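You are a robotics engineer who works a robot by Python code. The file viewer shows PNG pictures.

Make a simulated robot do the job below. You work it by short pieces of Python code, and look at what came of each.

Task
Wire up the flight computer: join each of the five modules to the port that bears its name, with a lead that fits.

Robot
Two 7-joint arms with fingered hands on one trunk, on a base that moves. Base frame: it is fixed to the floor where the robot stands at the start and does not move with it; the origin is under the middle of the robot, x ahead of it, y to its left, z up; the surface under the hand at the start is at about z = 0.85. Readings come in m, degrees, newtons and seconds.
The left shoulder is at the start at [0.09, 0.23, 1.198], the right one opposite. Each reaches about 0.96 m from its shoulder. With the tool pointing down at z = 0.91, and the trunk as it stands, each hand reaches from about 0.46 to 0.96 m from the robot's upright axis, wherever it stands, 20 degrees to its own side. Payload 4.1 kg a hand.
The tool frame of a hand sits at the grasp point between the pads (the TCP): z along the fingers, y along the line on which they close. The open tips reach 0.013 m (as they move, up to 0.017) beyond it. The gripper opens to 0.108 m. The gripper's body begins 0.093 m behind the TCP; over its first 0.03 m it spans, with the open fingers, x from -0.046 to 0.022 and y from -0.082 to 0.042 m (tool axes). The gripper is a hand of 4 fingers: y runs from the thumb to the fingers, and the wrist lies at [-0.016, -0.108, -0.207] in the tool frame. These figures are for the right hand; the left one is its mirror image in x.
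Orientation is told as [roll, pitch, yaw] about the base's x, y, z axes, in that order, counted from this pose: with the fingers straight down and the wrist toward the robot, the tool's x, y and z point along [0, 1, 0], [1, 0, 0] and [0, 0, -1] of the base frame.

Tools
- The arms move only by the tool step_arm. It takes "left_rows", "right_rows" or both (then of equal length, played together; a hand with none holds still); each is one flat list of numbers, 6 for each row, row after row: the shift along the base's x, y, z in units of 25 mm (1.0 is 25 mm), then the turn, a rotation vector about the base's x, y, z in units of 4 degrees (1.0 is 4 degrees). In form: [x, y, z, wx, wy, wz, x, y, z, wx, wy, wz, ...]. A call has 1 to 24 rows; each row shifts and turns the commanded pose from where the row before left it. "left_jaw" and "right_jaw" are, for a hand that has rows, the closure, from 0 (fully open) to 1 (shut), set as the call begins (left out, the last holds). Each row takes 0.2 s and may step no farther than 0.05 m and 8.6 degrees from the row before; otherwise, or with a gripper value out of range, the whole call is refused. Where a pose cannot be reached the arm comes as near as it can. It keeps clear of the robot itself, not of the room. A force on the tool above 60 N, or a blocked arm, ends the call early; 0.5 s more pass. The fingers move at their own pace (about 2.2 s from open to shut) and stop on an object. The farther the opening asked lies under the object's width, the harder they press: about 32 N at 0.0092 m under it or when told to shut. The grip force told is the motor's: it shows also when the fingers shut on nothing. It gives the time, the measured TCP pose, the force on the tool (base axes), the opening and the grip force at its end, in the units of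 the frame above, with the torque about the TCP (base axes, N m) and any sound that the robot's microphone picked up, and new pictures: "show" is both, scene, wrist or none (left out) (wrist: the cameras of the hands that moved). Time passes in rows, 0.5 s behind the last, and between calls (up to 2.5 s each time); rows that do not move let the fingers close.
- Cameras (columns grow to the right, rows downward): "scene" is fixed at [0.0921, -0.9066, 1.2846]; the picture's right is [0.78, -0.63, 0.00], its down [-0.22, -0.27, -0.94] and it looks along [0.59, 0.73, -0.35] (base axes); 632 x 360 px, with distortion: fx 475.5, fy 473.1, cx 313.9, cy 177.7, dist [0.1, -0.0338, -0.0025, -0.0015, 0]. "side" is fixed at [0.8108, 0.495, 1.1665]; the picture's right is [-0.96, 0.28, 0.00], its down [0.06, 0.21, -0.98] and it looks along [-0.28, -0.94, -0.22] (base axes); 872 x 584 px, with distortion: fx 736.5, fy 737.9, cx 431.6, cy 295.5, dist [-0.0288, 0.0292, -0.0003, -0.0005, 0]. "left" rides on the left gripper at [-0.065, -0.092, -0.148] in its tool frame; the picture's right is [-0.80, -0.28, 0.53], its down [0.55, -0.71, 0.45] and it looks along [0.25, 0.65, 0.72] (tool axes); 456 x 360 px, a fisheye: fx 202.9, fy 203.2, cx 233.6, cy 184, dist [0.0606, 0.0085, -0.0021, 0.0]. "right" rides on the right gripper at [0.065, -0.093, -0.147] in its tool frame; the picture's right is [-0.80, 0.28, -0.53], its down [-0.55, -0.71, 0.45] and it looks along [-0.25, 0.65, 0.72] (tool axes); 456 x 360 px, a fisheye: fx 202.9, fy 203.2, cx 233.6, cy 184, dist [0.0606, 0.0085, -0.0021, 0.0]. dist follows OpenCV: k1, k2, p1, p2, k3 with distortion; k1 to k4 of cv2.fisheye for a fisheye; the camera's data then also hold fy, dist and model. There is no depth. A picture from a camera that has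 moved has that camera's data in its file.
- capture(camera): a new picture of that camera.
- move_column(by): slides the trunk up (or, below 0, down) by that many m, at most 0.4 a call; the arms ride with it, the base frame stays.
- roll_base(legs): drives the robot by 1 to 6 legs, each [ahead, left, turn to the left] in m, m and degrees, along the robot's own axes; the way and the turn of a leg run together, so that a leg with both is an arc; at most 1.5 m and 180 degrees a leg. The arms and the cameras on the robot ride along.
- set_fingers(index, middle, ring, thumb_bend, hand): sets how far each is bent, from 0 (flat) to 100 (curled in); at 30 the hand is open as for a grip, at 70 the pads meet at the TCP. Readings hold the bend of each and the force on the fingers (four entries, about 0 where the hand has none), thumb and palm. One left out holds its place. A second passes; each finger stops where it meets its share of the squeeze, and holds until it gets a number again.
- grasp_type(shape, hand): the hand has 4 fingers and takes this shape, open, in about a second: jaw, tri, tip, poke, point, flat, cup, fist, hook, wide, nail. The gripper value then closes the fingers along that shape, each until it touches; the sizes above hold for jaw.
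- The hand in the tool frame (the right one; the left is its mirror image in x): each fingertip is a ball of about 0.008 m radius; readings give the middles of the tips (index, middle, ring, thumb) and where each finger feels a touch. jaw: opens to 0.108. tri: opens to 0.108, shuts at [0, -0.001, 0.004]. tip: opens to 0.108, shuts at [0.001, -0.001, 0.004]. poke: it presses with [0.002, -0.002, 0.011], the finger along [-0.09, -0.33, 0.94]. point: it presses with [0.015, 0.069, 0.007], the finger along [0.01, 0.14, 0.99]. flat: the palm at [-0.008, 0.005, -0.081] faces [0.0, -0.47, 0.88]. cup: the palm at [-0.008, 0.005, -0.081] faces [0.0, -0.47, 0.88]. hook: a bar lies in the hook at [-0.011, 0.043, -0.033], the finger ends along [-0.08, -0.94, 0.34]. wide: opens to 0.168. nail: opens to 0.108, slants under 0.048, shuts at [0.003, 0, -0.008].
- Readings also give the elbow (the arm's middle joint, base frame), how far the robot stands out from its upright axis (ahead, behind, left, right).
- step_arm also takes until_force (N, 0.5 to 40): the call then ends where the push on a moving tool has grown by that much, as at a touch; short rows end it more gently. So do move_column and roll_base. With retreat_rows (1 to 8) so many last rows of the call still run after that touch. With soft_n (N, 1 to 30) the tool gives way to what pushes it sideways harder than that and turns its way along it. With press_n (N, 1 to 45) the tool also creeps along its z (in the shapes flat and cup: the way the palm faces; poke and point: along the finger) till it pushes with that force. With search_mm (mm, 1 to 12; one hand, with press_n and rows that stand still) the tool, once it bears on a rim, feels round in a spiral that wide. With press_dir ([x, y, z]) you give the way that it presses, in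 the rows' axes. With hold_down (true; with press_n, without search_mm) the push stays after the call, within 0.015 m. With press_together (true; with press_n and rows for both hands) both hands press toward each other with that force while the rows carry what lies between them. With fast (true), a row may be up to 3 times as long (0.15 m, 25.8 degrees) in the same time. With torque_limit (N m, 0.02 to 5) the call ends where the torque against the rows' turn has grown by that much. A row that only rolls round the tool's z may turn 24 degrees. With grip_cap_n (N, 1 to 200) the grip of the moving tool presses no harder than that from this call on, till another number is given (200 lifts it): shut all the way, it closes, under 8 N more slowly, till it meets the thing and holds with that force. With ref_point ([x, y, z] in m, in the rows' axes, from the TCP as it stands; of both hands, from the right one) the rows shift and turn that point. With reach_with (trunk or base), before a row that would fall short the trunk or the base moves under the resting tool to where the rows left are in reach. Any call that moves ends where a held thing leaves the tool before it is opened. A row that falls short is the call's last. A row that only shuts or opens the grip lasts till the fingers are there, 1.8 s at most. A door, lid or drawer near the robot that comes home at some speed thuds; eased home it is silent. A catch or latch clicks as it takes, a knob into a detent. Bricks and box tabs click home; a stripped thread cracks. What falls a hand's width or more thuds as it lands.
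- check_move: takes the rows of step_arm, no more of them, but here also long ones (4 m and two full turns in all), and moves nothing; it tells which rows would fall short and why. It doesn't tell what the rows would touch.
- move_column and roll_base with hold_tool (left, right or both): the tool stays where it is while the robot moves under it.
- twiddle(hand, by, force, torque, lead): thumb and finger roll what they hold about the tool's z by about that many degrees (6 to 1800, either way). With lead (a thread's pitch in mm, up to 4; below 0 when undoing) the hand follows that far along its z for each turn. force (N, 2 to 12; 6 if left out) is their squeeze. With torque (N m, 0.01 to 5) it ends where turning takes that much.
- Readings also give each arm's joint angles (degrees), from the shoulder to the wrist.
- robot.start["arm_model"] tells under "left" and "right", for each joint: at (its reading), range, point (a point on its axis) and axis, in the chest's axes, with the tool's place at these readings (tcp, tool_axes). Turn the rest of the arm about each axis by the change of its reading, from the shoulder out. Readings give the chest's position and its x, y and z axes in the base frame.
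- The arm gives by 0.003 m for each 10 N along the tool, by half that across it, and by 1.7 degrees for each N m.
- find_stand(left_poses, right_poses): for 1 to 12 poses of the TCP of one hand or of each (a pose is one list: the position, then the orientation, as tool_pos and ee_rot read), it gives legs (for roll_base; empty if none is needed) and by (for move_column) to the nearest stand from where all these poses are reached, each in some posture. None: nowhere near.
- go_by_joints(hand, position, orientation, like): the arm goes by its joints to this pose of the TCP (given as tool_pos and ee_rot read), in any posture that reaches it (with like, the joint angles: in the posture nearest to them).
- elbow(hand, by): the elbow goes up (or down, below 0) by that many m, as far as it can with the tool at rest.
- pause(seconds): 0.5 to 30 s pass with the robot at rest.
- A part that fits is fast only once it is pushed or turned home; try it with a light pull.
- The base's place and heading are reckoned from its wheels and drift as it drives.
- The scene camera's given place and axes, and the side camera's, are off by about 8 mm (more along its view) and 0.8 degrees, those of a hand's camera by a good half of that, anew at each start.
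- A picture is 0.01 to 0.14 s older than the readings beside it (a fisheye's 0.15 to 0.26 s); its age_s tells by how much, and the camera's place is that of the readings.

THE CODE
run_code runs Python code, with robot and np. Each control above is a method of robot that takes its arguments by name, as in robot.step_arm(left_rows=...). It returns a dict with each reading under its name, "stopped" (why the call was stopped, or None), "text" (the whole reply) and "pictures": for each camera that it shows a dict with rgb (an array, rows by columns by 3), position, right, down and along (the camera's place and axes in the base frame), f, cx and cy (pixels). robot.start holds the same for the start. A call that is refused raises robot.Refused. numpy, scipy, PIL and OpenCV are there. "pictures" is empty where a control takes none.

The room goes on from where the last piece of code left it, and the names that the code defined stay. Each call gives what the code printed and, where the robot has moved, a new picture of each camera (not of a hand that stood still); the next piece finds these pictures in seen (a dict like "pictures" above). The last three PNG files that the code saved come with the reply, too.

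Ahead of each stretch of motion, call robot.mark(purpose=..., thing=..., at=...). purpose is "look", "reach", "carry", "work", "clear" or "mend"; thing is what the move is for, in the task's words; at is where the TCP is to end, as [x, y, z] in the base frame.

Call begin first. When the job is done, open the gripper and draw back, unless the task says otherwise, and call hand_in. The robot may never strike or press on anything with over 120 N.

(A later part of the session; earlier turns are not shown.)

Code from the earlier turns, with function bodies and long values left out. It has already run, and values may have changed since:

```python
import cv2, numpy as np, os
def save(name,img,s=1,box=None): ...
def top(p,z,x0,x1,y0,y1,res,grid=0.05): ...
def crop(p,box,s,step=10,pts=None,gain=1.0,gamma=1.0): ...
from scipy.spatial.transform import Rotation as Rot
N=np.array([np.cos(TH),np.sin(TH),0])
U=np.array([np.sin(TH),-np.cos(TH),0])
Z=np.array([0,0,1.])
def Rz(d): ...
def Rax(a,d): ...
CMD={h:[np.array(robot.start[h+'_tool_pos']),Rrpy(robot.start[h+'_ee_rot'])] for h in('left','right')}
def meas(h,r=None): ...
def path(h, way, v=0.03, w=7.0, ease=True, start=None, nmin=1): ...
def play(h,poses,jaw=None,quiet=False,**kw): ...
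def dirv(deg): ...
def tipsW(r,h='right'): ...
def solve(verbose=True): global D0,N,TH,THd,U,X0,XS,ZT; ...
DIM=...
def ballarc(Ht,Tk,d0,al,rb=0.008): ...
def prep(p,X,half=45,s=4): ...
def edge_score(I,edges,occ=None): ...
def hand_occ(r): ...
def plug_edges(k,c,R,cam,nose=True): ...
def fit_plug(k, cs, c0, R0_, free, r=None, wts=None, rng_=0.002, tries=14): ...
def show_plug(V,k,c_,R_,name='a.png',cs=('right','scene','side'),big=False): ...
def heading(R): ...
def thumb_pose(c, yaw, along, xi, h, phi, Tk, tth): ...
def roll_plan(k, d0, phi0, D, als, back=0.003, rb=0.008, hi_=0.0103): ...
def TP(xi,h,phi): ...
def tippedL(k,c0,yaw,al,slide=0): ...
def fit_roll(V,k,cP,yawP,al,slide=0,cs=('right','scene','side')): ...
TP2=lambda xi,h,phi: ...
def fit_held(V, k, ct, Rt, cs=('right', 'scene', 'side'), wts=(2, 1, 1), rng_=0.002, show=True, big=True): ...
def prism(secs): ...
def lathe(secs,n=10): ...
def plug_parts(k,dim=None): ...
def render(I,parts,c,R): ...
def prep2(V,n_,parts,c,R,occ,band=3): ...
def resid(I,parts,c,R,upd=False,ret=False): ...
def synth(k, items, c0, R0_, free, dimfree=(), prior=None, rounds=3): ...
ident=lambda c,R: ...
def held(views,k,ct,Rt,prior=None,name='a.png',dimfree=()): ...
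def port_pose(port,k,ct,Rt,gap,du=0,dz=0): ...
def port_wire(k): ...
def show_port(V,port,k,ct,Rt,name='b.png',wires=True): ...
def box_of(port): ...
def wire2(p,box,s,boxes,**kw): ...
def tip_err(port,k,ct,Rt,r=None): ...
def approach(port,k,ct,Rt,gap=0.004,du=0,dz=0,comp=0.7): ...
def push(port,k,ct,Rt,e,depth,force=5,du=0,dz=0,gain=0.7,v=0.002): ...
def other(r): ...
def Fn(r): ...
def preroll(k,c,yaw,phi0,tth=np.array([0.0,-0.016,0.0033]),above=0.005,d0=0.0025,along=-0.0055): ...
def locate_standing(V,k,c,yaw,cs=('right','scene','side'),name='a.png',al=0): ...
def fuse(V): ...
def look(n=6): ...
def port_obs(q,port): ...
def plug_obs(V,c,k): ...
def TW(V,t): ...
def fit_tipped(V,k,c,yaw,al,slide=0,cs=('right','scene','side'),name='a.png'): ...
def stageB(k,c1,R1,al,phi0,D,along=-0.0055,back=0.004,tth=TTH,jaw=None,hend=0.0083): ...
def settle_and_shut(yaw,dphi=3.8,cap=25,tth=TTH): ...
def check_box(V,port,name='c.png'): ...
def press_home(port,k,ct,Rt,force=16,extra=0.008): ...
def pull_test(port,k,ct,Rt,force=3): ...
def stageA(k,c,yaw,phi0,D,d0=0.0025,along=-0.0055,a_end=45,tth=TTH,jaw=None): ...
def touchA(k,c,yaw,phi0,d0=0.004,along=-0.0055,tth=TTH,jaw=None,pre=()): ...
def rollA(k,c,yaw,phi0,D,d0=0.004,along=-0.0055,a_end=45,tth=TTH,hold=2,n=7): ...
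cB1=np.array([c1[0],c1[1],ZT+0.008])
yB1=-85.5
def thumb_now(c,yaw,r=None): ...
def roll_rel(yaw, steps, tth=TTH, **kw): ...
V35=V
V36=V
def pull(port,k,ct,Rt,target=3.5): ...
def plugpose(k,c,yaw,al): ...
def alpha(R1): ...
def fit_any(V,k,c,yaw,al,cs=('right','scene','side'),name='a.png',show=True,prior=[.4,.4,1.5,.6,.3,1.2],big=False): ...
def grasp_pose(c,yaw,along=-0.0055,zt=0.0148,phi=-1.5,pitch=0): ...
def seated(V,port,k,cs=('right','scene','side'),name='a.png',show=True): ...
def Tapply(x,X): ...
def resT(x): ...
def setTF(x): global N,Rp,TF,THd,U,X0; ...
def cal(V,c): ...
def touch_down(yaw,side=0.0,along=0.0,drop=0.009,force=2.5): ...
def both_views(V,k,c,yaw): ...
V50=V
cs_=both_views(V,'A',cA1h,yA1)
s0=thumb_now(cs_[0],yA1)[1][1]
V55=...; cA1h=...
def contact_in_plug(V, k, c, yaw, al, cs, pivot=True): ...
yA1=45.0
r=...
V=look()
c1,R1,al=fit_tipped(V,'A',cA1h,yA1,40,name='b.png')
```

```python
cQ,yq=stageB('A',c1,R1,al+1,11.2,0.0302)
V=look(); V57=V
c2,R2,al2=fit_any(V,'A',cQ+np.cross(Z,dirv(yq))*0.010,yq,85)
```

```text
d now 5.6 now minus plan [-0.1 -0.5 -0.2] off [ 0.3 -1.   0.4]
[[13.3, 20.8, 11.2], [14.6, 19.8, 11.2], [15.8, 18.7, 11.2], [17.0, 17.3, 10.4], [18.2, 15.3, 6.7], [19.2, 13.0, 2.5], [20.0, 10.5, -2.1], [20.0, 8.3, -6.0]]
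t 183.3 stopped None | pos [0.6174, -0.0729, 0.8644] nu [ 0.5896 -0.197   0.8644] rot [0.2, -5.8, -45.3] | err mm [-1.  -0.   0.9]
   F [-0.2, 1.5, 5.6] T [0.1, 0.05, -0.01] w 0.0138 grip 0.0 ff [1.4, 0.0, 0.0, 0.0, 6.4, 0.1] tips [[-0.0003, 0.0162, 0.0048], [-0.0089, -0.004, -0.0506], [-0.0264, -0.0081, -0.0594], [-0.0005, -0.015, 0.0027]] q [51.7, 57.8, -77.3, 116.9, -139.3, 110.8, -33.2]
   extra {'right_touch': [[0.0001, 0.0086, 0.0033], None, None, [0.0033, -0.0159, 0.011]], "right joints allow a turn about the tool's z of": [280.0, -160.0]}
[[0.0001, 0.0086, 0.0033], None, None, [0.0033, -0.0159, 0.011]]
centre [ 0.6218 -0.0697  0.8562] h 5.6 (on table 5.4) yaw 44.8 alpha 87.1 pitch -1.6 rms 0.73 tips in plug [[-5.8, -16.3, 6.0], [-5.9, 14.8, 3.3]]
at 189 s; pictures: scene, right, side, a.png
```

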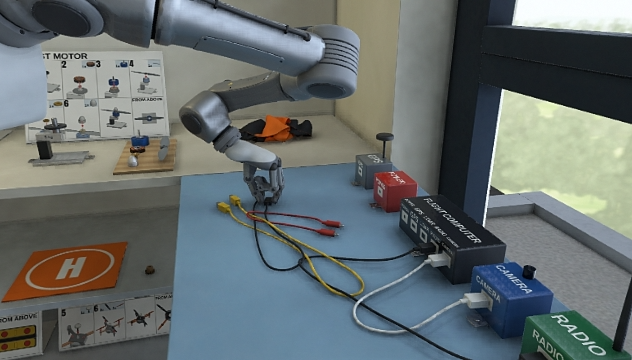

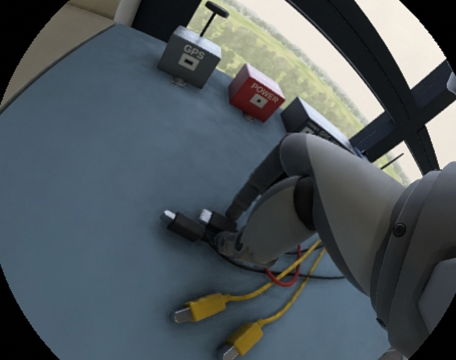

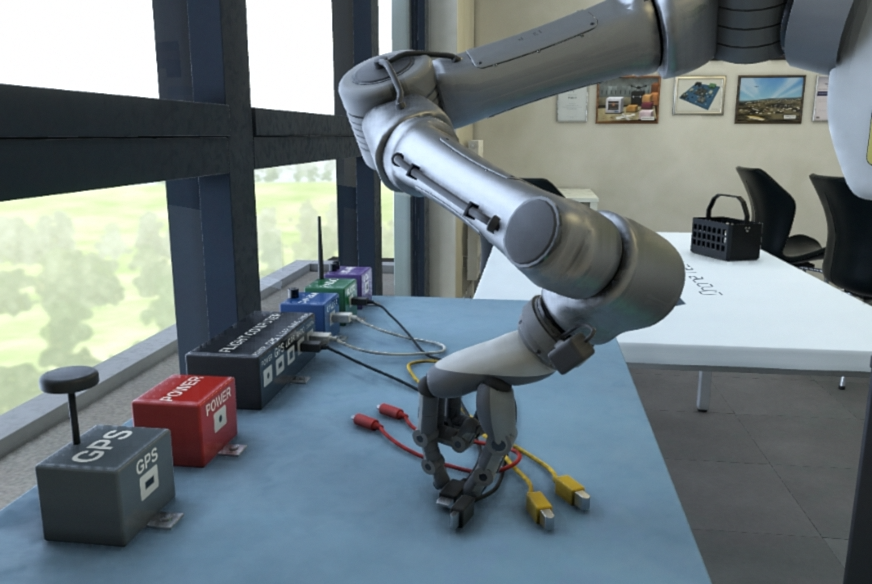

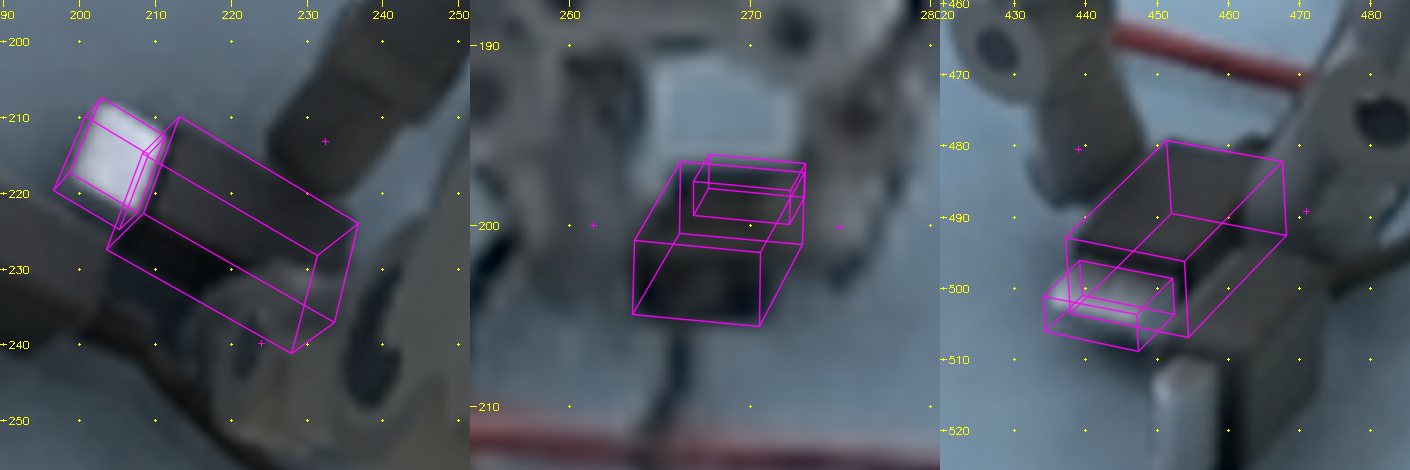

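```python
robot.mark(purpose='reach',thing='GPS lead plug',at=[float(v) for v in CMD['right'][0]])
r=settle_and_shut(yq)
V=look(); V58=V
ct,Rt=held([(V,('right','scene','side'))],'A',np.array([0.006,0,0.007]),Rot.from_euler('xyz',[3,0,0],degrees=True).as_matrix())
ok=0.009<r['right_width']<0.014 and r['right_finger forces'][0]>15
g1=port_pose('fGPS','A',ct,Rt,0.027,du=-0.008,dz=0.008); g2=port_pose('fGPS','A',ct,Rt,0.008,dz=0.001)
p,R=CMD['right']
way=[(p+Z*0.03+np.array([0.012,-0.004,0]),Rz(-6)@R),(np.array([0.675,-0.14,0.905]),Rz(-32)@R),(np.array([0.69,-0.26,0.905]),Rz(-62)@R),g1]
ps=path('right',way,v=0.024,w=7.0,ease=False); ps+=path('right',[g2],v=0.009,start=ps[-1],ease=False); ps.append(ps[-1]); print(len(ps),ok)
if ok:
    robot.mark(purpose='carry',thing='GPS lead plug to the flight computer GPS port',at=[float(v) for v in g2[0]])
    r=play('right',ps)
    V=look(); V59=V
    ct,Rt=held([(V,('right',))],'A',ct,Rt,prior=[1,1,3,2,2,1])
    show_port(V,'fGPS','A',ct,Rt); check_box(V,'fGPS')
```

```text
settled F [0.5, 0.3, 7.3] [2.9, 0.1, 0.0, 0.0, 8.2, 0.1] [[-0.0008, 0.0088, 0.004], None, None, [0.0024, -0.0134, 0.0089]]
shut 0.0112 24.7 [23.4, 0.0, 0.0, 0.0, 26.0, 0.1] [[0.0006, 0.0092, 0.0043], None, None, [0.0006, -0.0084, 0.0024]]
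in tool: centre [ 5.8 -0.2  6.9] rot xyz [ 4.9 -0.6  0.2] tip [29.1 -0.1  7.2] sd [0.07 0.14 0.1  0.18 0.1  0.14] rms 0.68 
19 True
t 196.4 stopped None | pos [0.7019, -0.3804, 0.8932] nu [0.7971 0.0452 0.8932] rot [0.7, -4.9, -115.0] | err mm [-0.2 -1.5  0.3]
   F [0.2, 0.0, 0.7] T [0.02, 0.0, -0.01] w 0.0111 grip 25.3 ff [23.8, 0.0, 0.0, 0.1, 23.8, 0.0] tips [[0.0003, 0.0122, 0.0035], [-0.0085, -0.0026, -0.0637], [-0.0272, -0.0051, -0.0705], [-0.0004, -0.0129, 0.0027]] q [43.6, 87.1, -76.5, 85.2, -102.9, 92.8, -22.4]
   extra {'right_touch': [[0.0012, 0.009, 0.0036], None, None, [0.0007, -0.0075, 0.003]], "right joints allow a turn about the tool's z of": [190.0, -130.0]}
in tool: centre [5.3 0.6 7.8] rot xyz [ 4.6 -3.6  1.5] tip [28.5  1.2  9.2] sd [0.2  0.45 0.67 0.41 0.38 0.22] rms 0.70 
tip minus port (n,u,z) mm [-8.2  3.4 -1.1] plug angles in port frame [-0.2 -2.8  1.6]
at 196 s; pictures: scene, right, side, a.png, b.png, c.png
```

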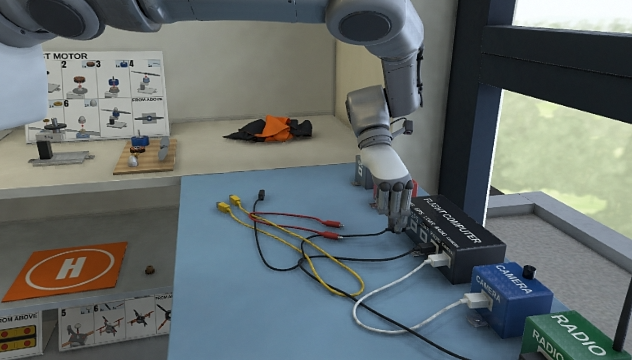

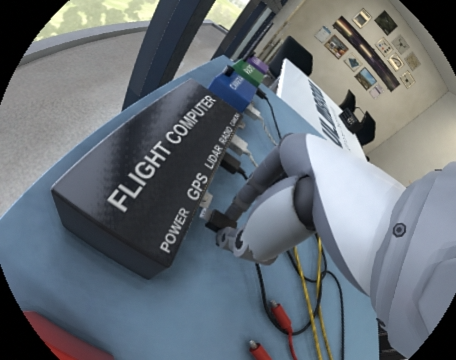

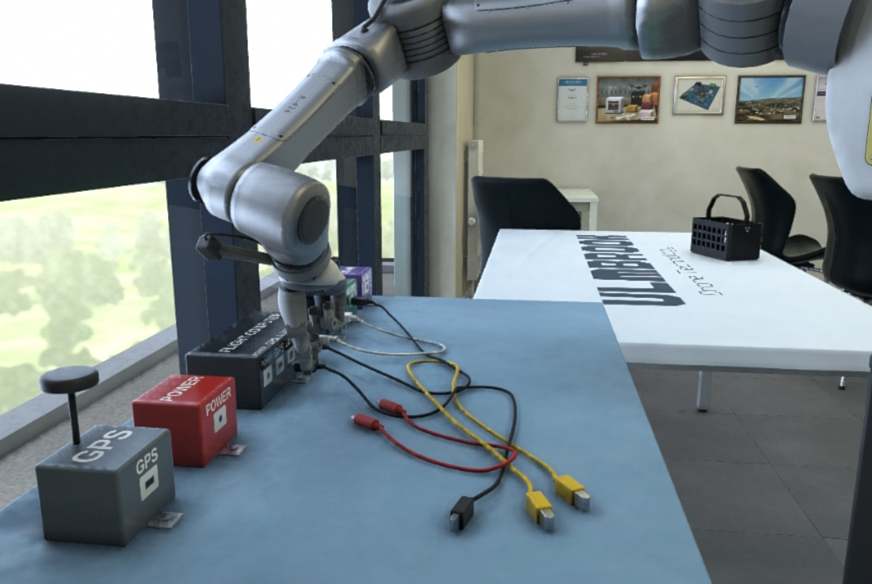

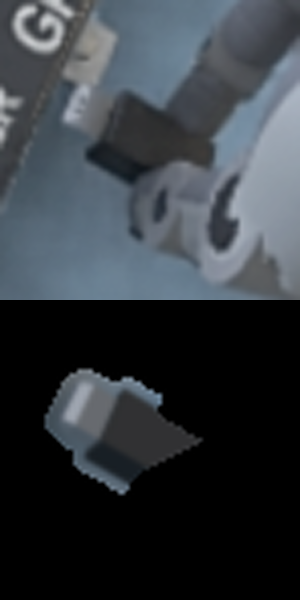

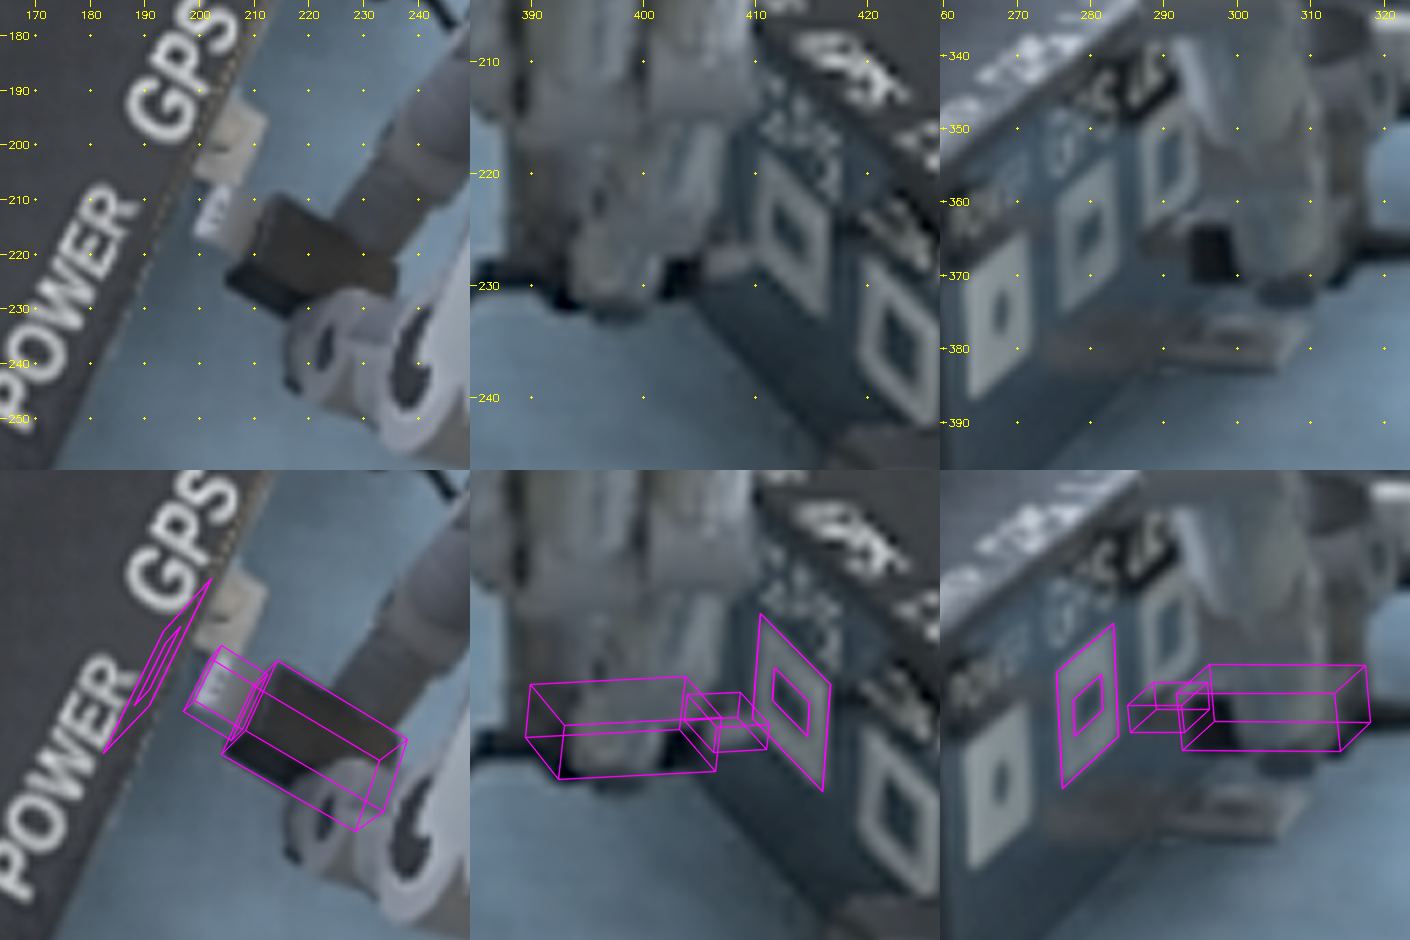

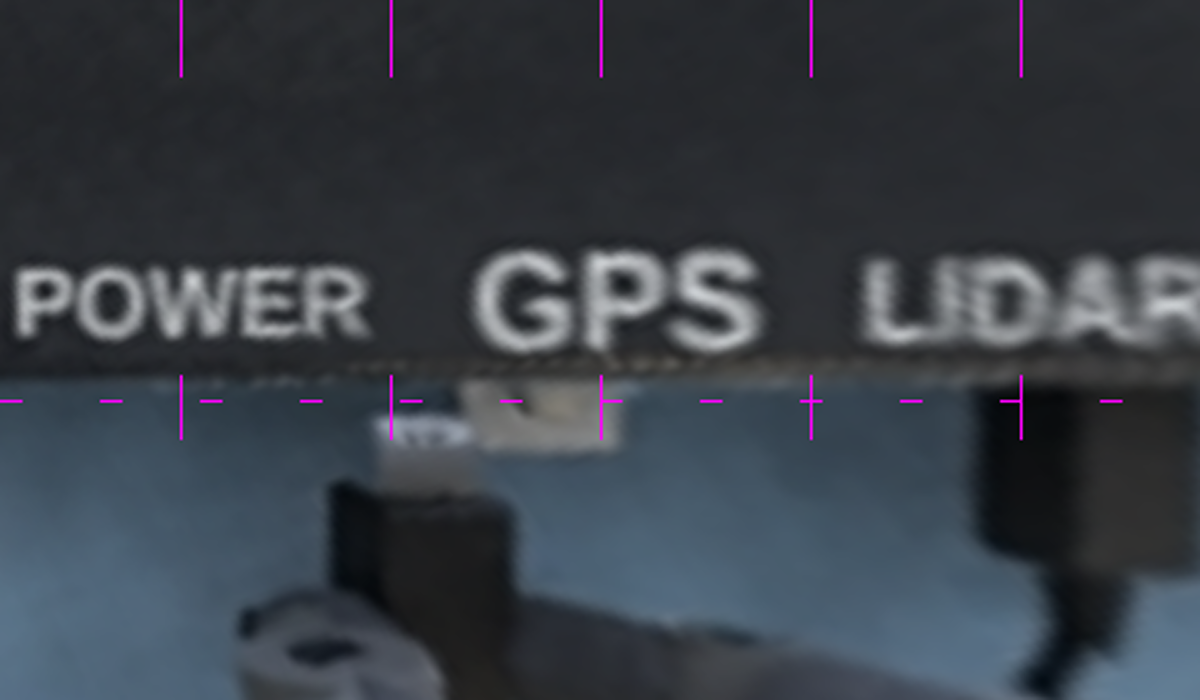

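```python
def shiftTF(dn,du):
    d=(N*dn+U*du); x=TF.copy(); x[:2]+=d[:2]; setTF(x)
shiftTF(1.5,1.45); print(TF)
ct,Rt=held([(V,('right','scene','side'))],'A',np.array([0.0058,0,0.007]),Rot.from_euler('xyz',[4.9,-0.6,0.2],degrees=True).as_matrix())
show_port(V,'fGPS','A',ct,Rt)
# the same from the fixed cameras alone
p,R=meas('right',V['r']); 
c1,R1,dim,inf=synth('A',[(V,n_,1,ident) for n_ in('scene','side')],p+R@ct,R@Rt,[('t',N),('t',U),('t',Z)],prior=[.4,.4,.4]); print('fixed only, shift nuz',inf['x'],inf['sd'])
```

```text
[ 0.4337 -1.0158 -0.2961]
in tool: centre [5.4 0.8 8.1] rot xyz [ 4.1 -1.8  0.6] tip [28.7  1.1  8.9] sd [0.09 0.12 0.11 0.27 0.15 0.14] rms 0.69 
tip minus port (n,u,z) mm [-9.6  1.7 -0.7] plug angles in port frame [-0.8 -1.1  0.5]
fixed only, shift nuz [-0.04  0.15  0.05] [0.2  0.29 0.13]
at 196 s; pictures: a.png, b.png
```

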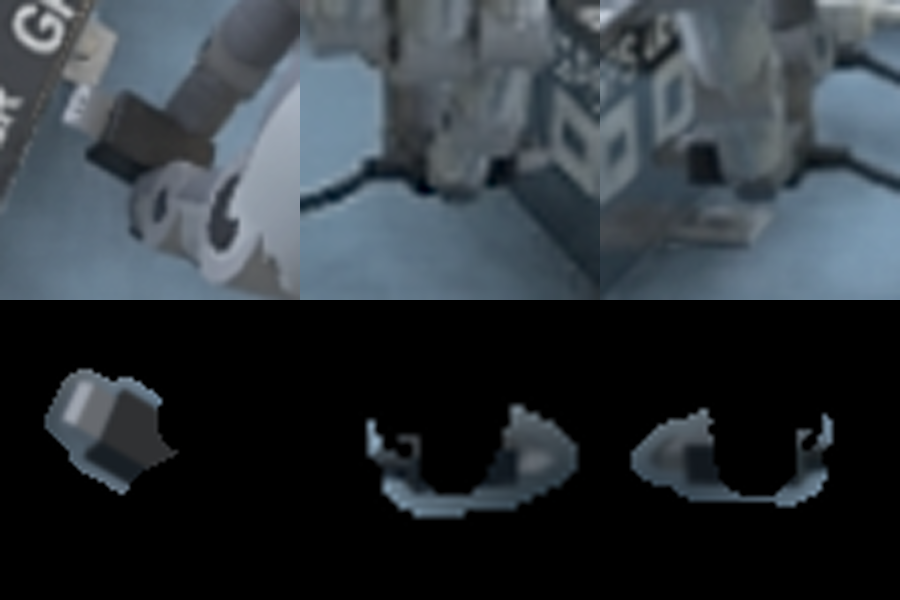

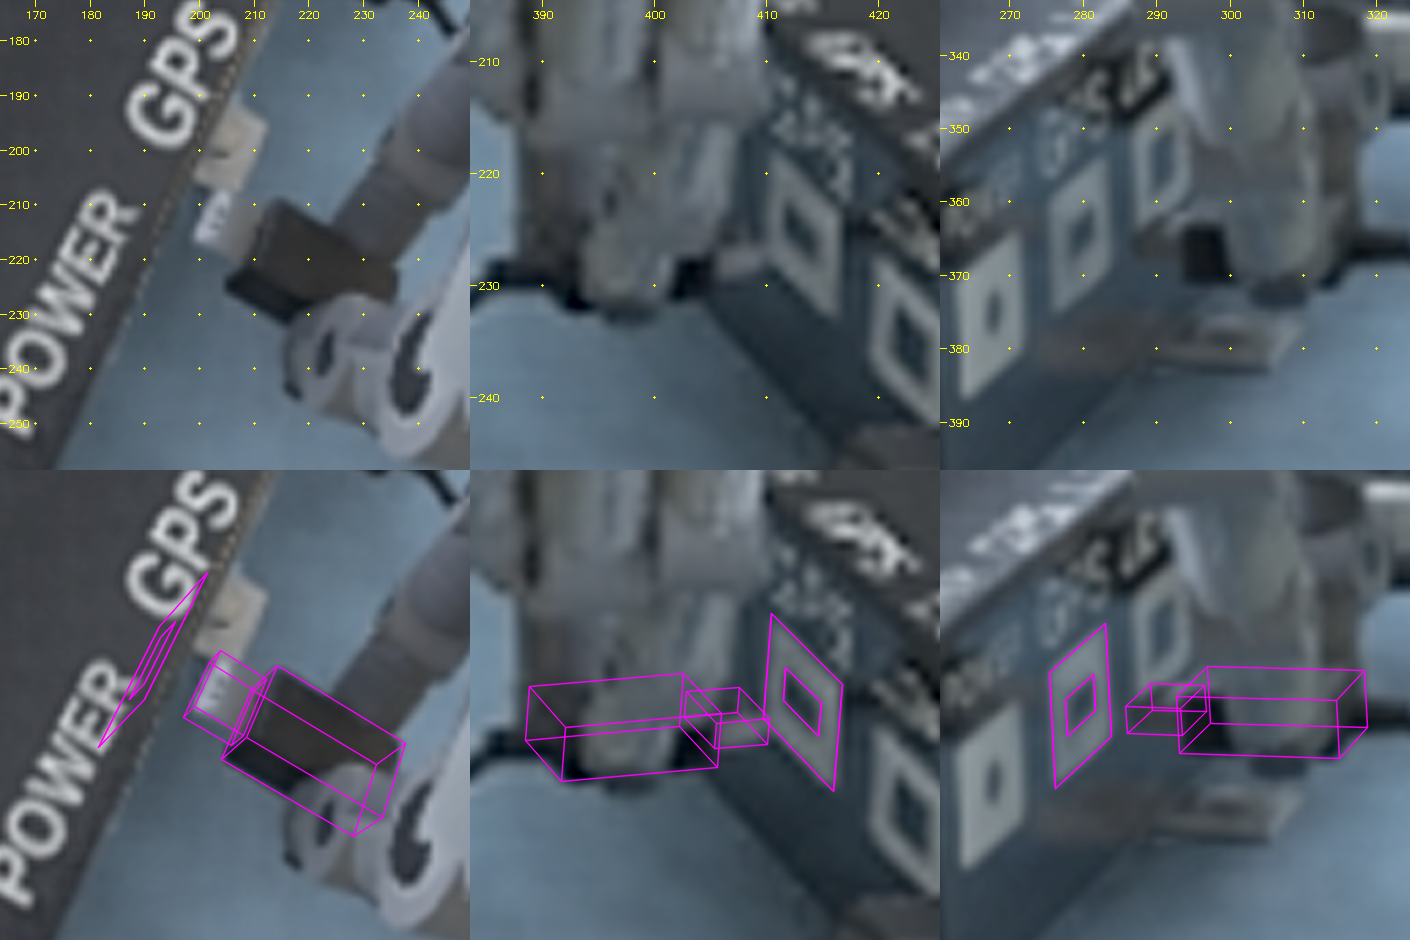

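```python
def close_in(port,k,ct,Rt,gap=0.003,du=0,dz=0.0002,droll=0.0):
    e=tip_err(port,k,ct,Rt); p,R=CMD['right']; pm,Rm=meas('right'); tip=pm+Rm@(ct+Rt[:,0]*(DIM[k][0]/2+DIM[k][3])); Rc=Rax(N,droll)
    p1=tip+Rc@(p-tip)-U*(e[1]-du)-Z*(e[2]-dz)+N*(-gap-e[0]); R1_=Rc@R
    r=play('right',path('right',[(p1,R1_)],v=0.003,ease=False),until_force=6,quiet=True)
    V=look(); return V
robot.mark(purpose='work',thing='GPS lead plug into the flight computer GPS port',at=[float(v) for v in CMD['right'][0]+N*0.019])
V=close_in('fGPS','A',ct,Rt,droll=0.6); V60=V
e=tip_err('fGPS','A',ct,Rt); print('by reading',np.round(e*1000,1))
p,R=meas('right',V['r'])
c1,R1,dim,inf=synth('A',[(V,n_,1,ident) for n_ in('scene','side')],p+R@ct,R@Rt,[('t',N),('t',U),('t',Z)],prior=[.4,.4,.4]); print('fixed only, shift nuz',inf['x'],inf['sd'])
show_port(V,'fGPS','A',ct,Rt); check_box(V,'fGPS')
```

```text
by reading [-1.6 -0.  -1. ]
fixed only, shift nuz [0.23 2.38 1.15] [0.2  0.33 0.15]
tip minus port (n,u,z) mm [-1.6 -0.  -1. ] plug angles in port frame [-0.1 -1.2  0.6]
at 197 s; pictures: scene, right, side, b.png, c.png
```

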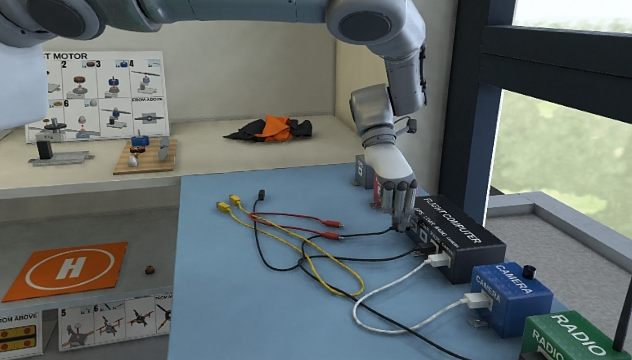

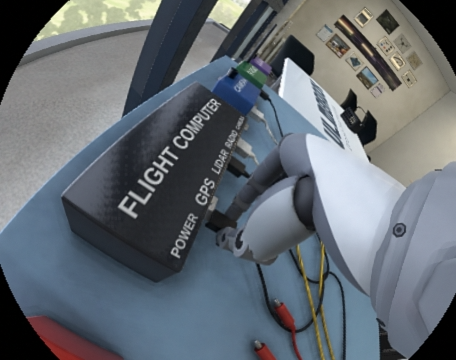

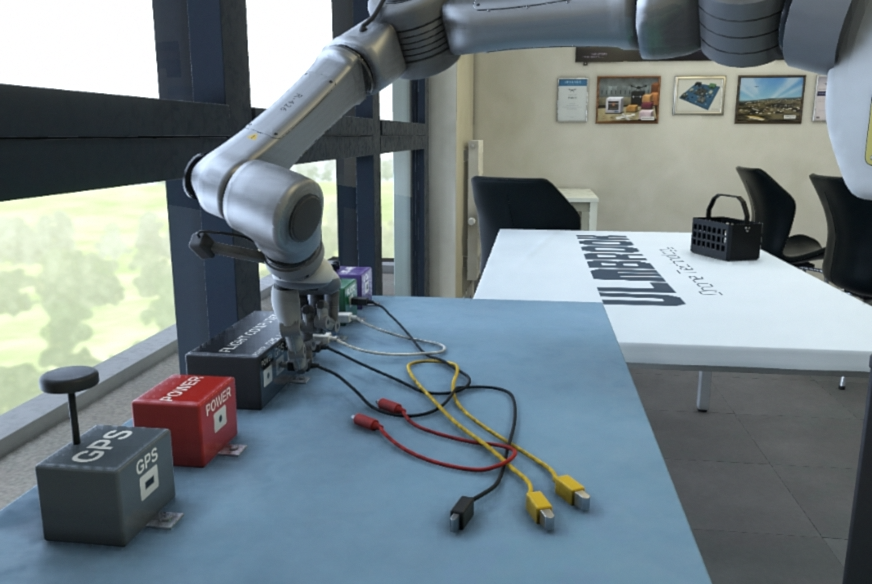

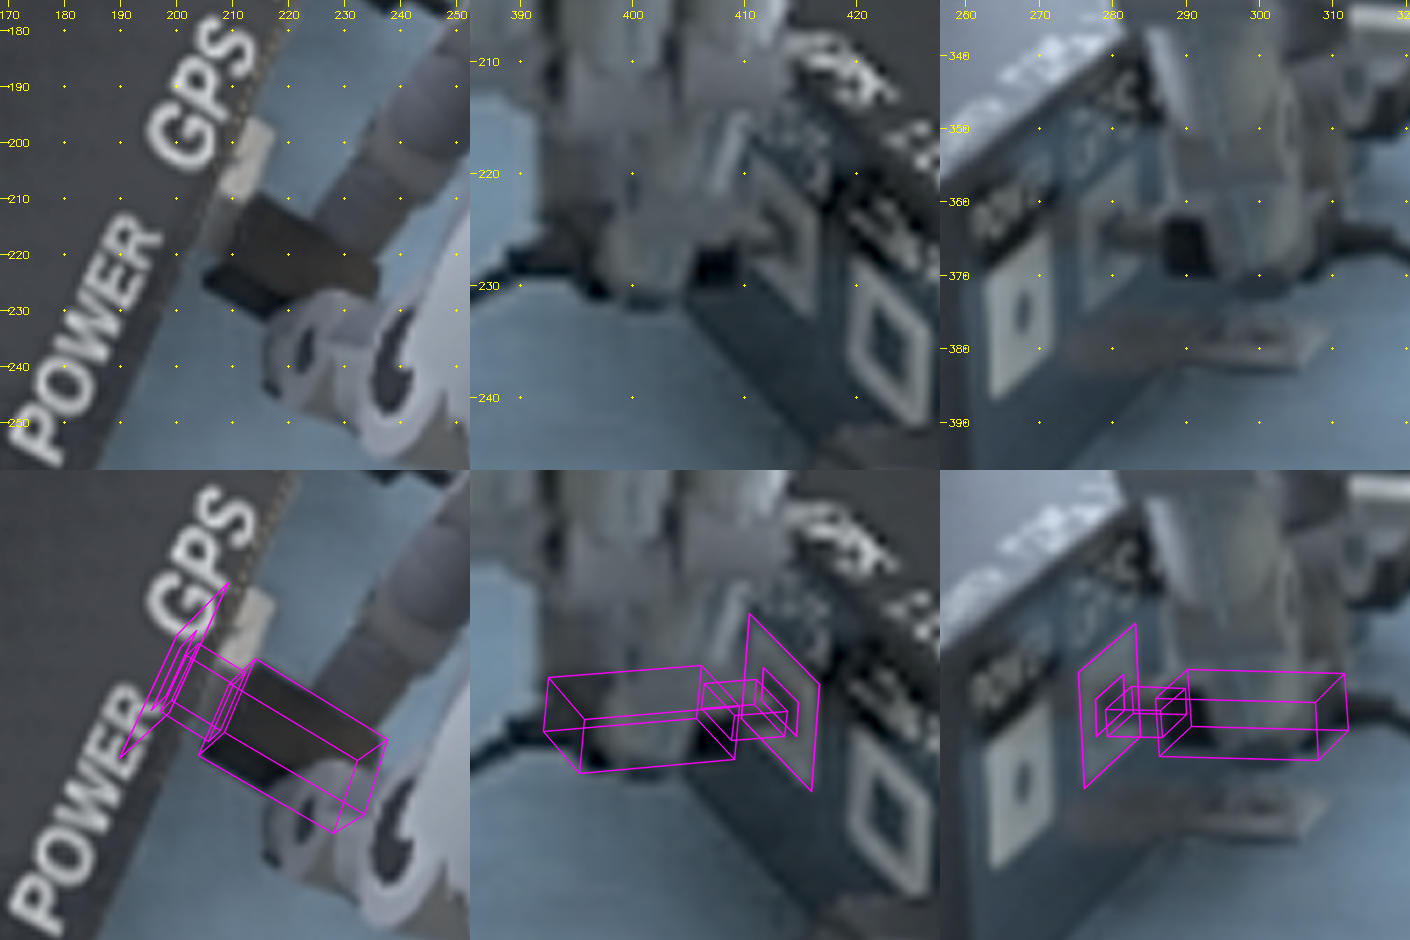

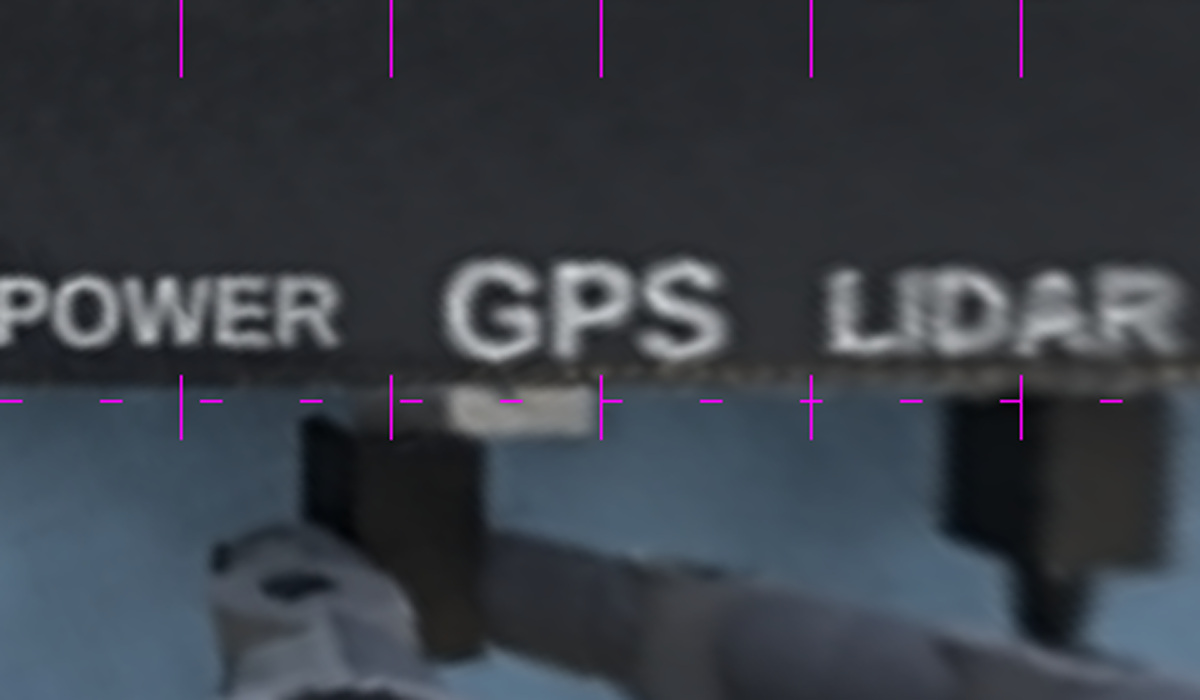

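```python
def insert(port,k,ct,Rt,du,dz,gap,force=8,home=17):
    p,R=CMD['right']; p1=p+U*du+Z*dz+N*0.0003; p2=p1+N*(gap+0.012)
    r=play('right',[(p1,R)]+path('right',[(p2,R)],v=0.002,start=(p1,R),ease=False),until_force=force,quiet=True)
    e=tip_err(port,k,ct,Rt); print('push: tip-port',np.round(e*1000,1),'F',Fn(r),r['right_ee_rot'],[l[:30] for l in other(r)])
    if e[0]>0.0022 and not any('snap' in l for l in other(r)): r=press_home(port,k,ct,Rt,force=home)
    return r
r=insert('fGPS','A',ct,Rt,-0.0011,0.0,0.003)
V=look(); V61=V
show_port(V,'fGPS','A',ct,Rt)
```

```text
push: tip-port [ 3.4 -1.1  0.3] F [-0.6  1.6 -1.1] [0.8, -4.3, -115.2] ['stopped in row 7 (right hand):']
home: tip-port [ 9.2 -2.2 -1.9] F [-7.2  1.6 -0.7] [0.0, 0.04, -0.06] [0.0, -4.3, -115.1] 0.0105 ['heard: snap', 'stopped in row 10 (right hand)']
tip minus port (n,u,z) mm [ 9.6 -1.7 -1.2] plug angles in port frame [-0.3 -1.8  0.6]
at 202 s; pictures: scene, right, side, b.png
```

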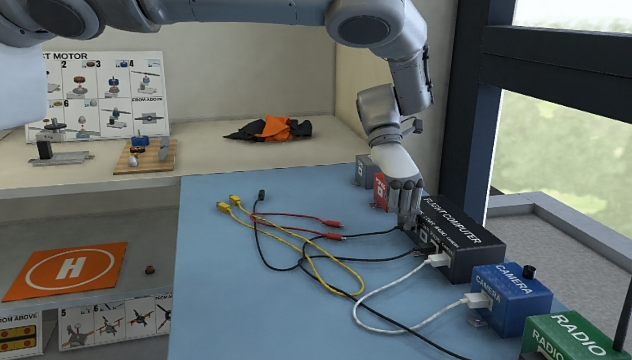

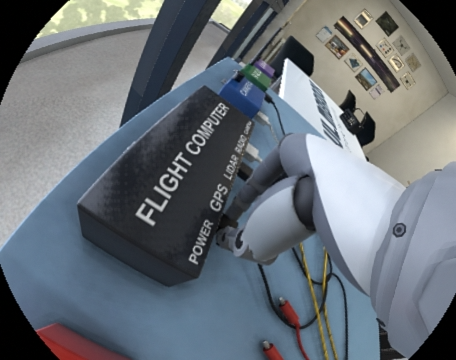

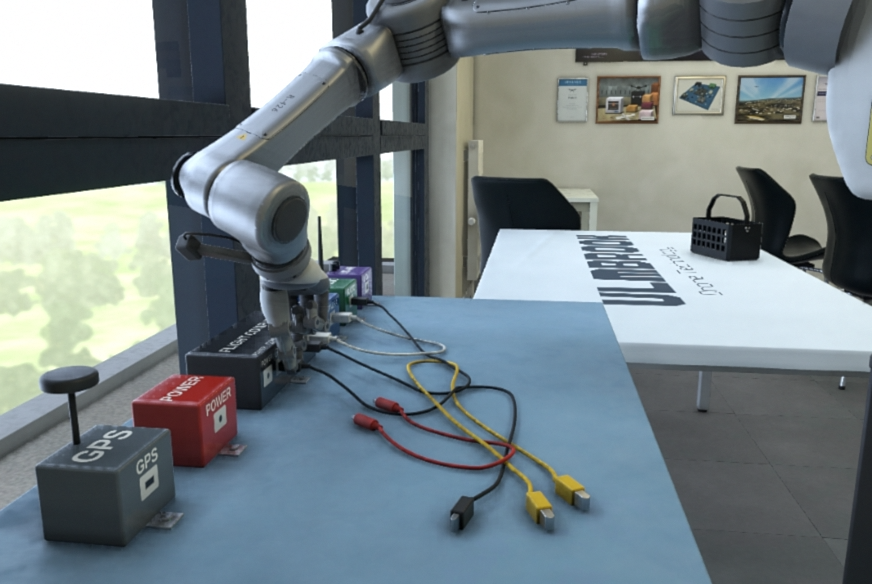

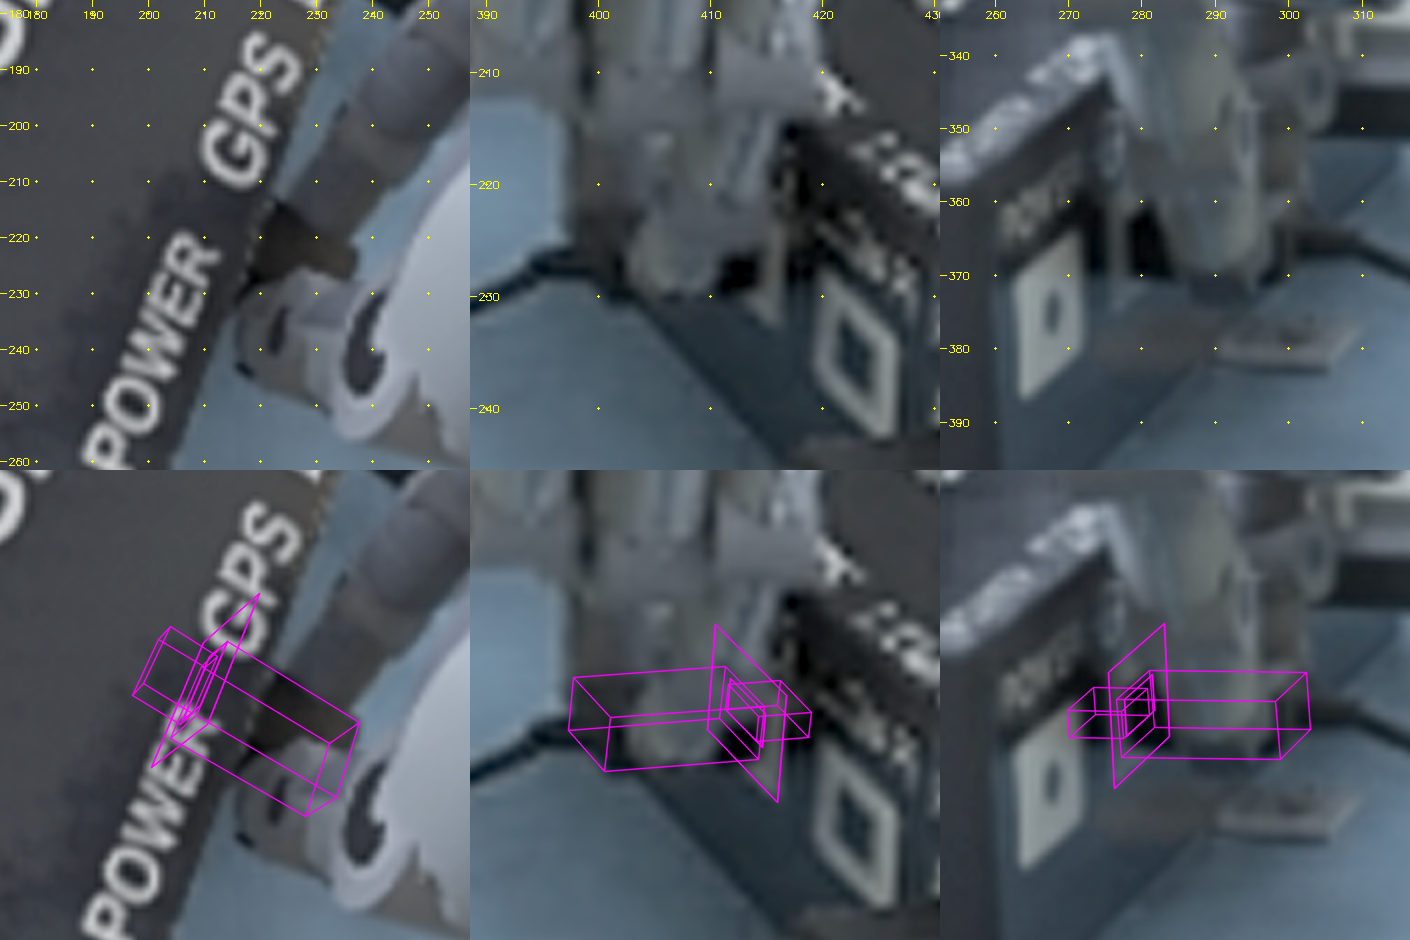

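```python
robot.mark(purpose='work',thing='GPS lead plug (light pull to check it)',at=[float(v) for v in meas('right')[0]])
r=pull('fGPS','A',ct,Rt,target=3.0)
shiftTF(-0.6,-0.9)
V=look(); V62=V
save('a.png',crop(cal(V,'side'),(320,330,610,550),6,step=0))
save('b.png',top(cal(V,'scene'),ZT+0.006,0.4,0.85,-0.62,0.06,0.0004))
save('c.png',crop(cal(V,'right'),(230,210,380,360),7,step=0,gamma=0.8))
```

```text
pull 4.3 mm: tip-port [ 9.9 -1.9 -2.6] F [1.7 2.5 0.4] []
at 204 s; pictures: scene, side, a.png, b.png, c.png
```

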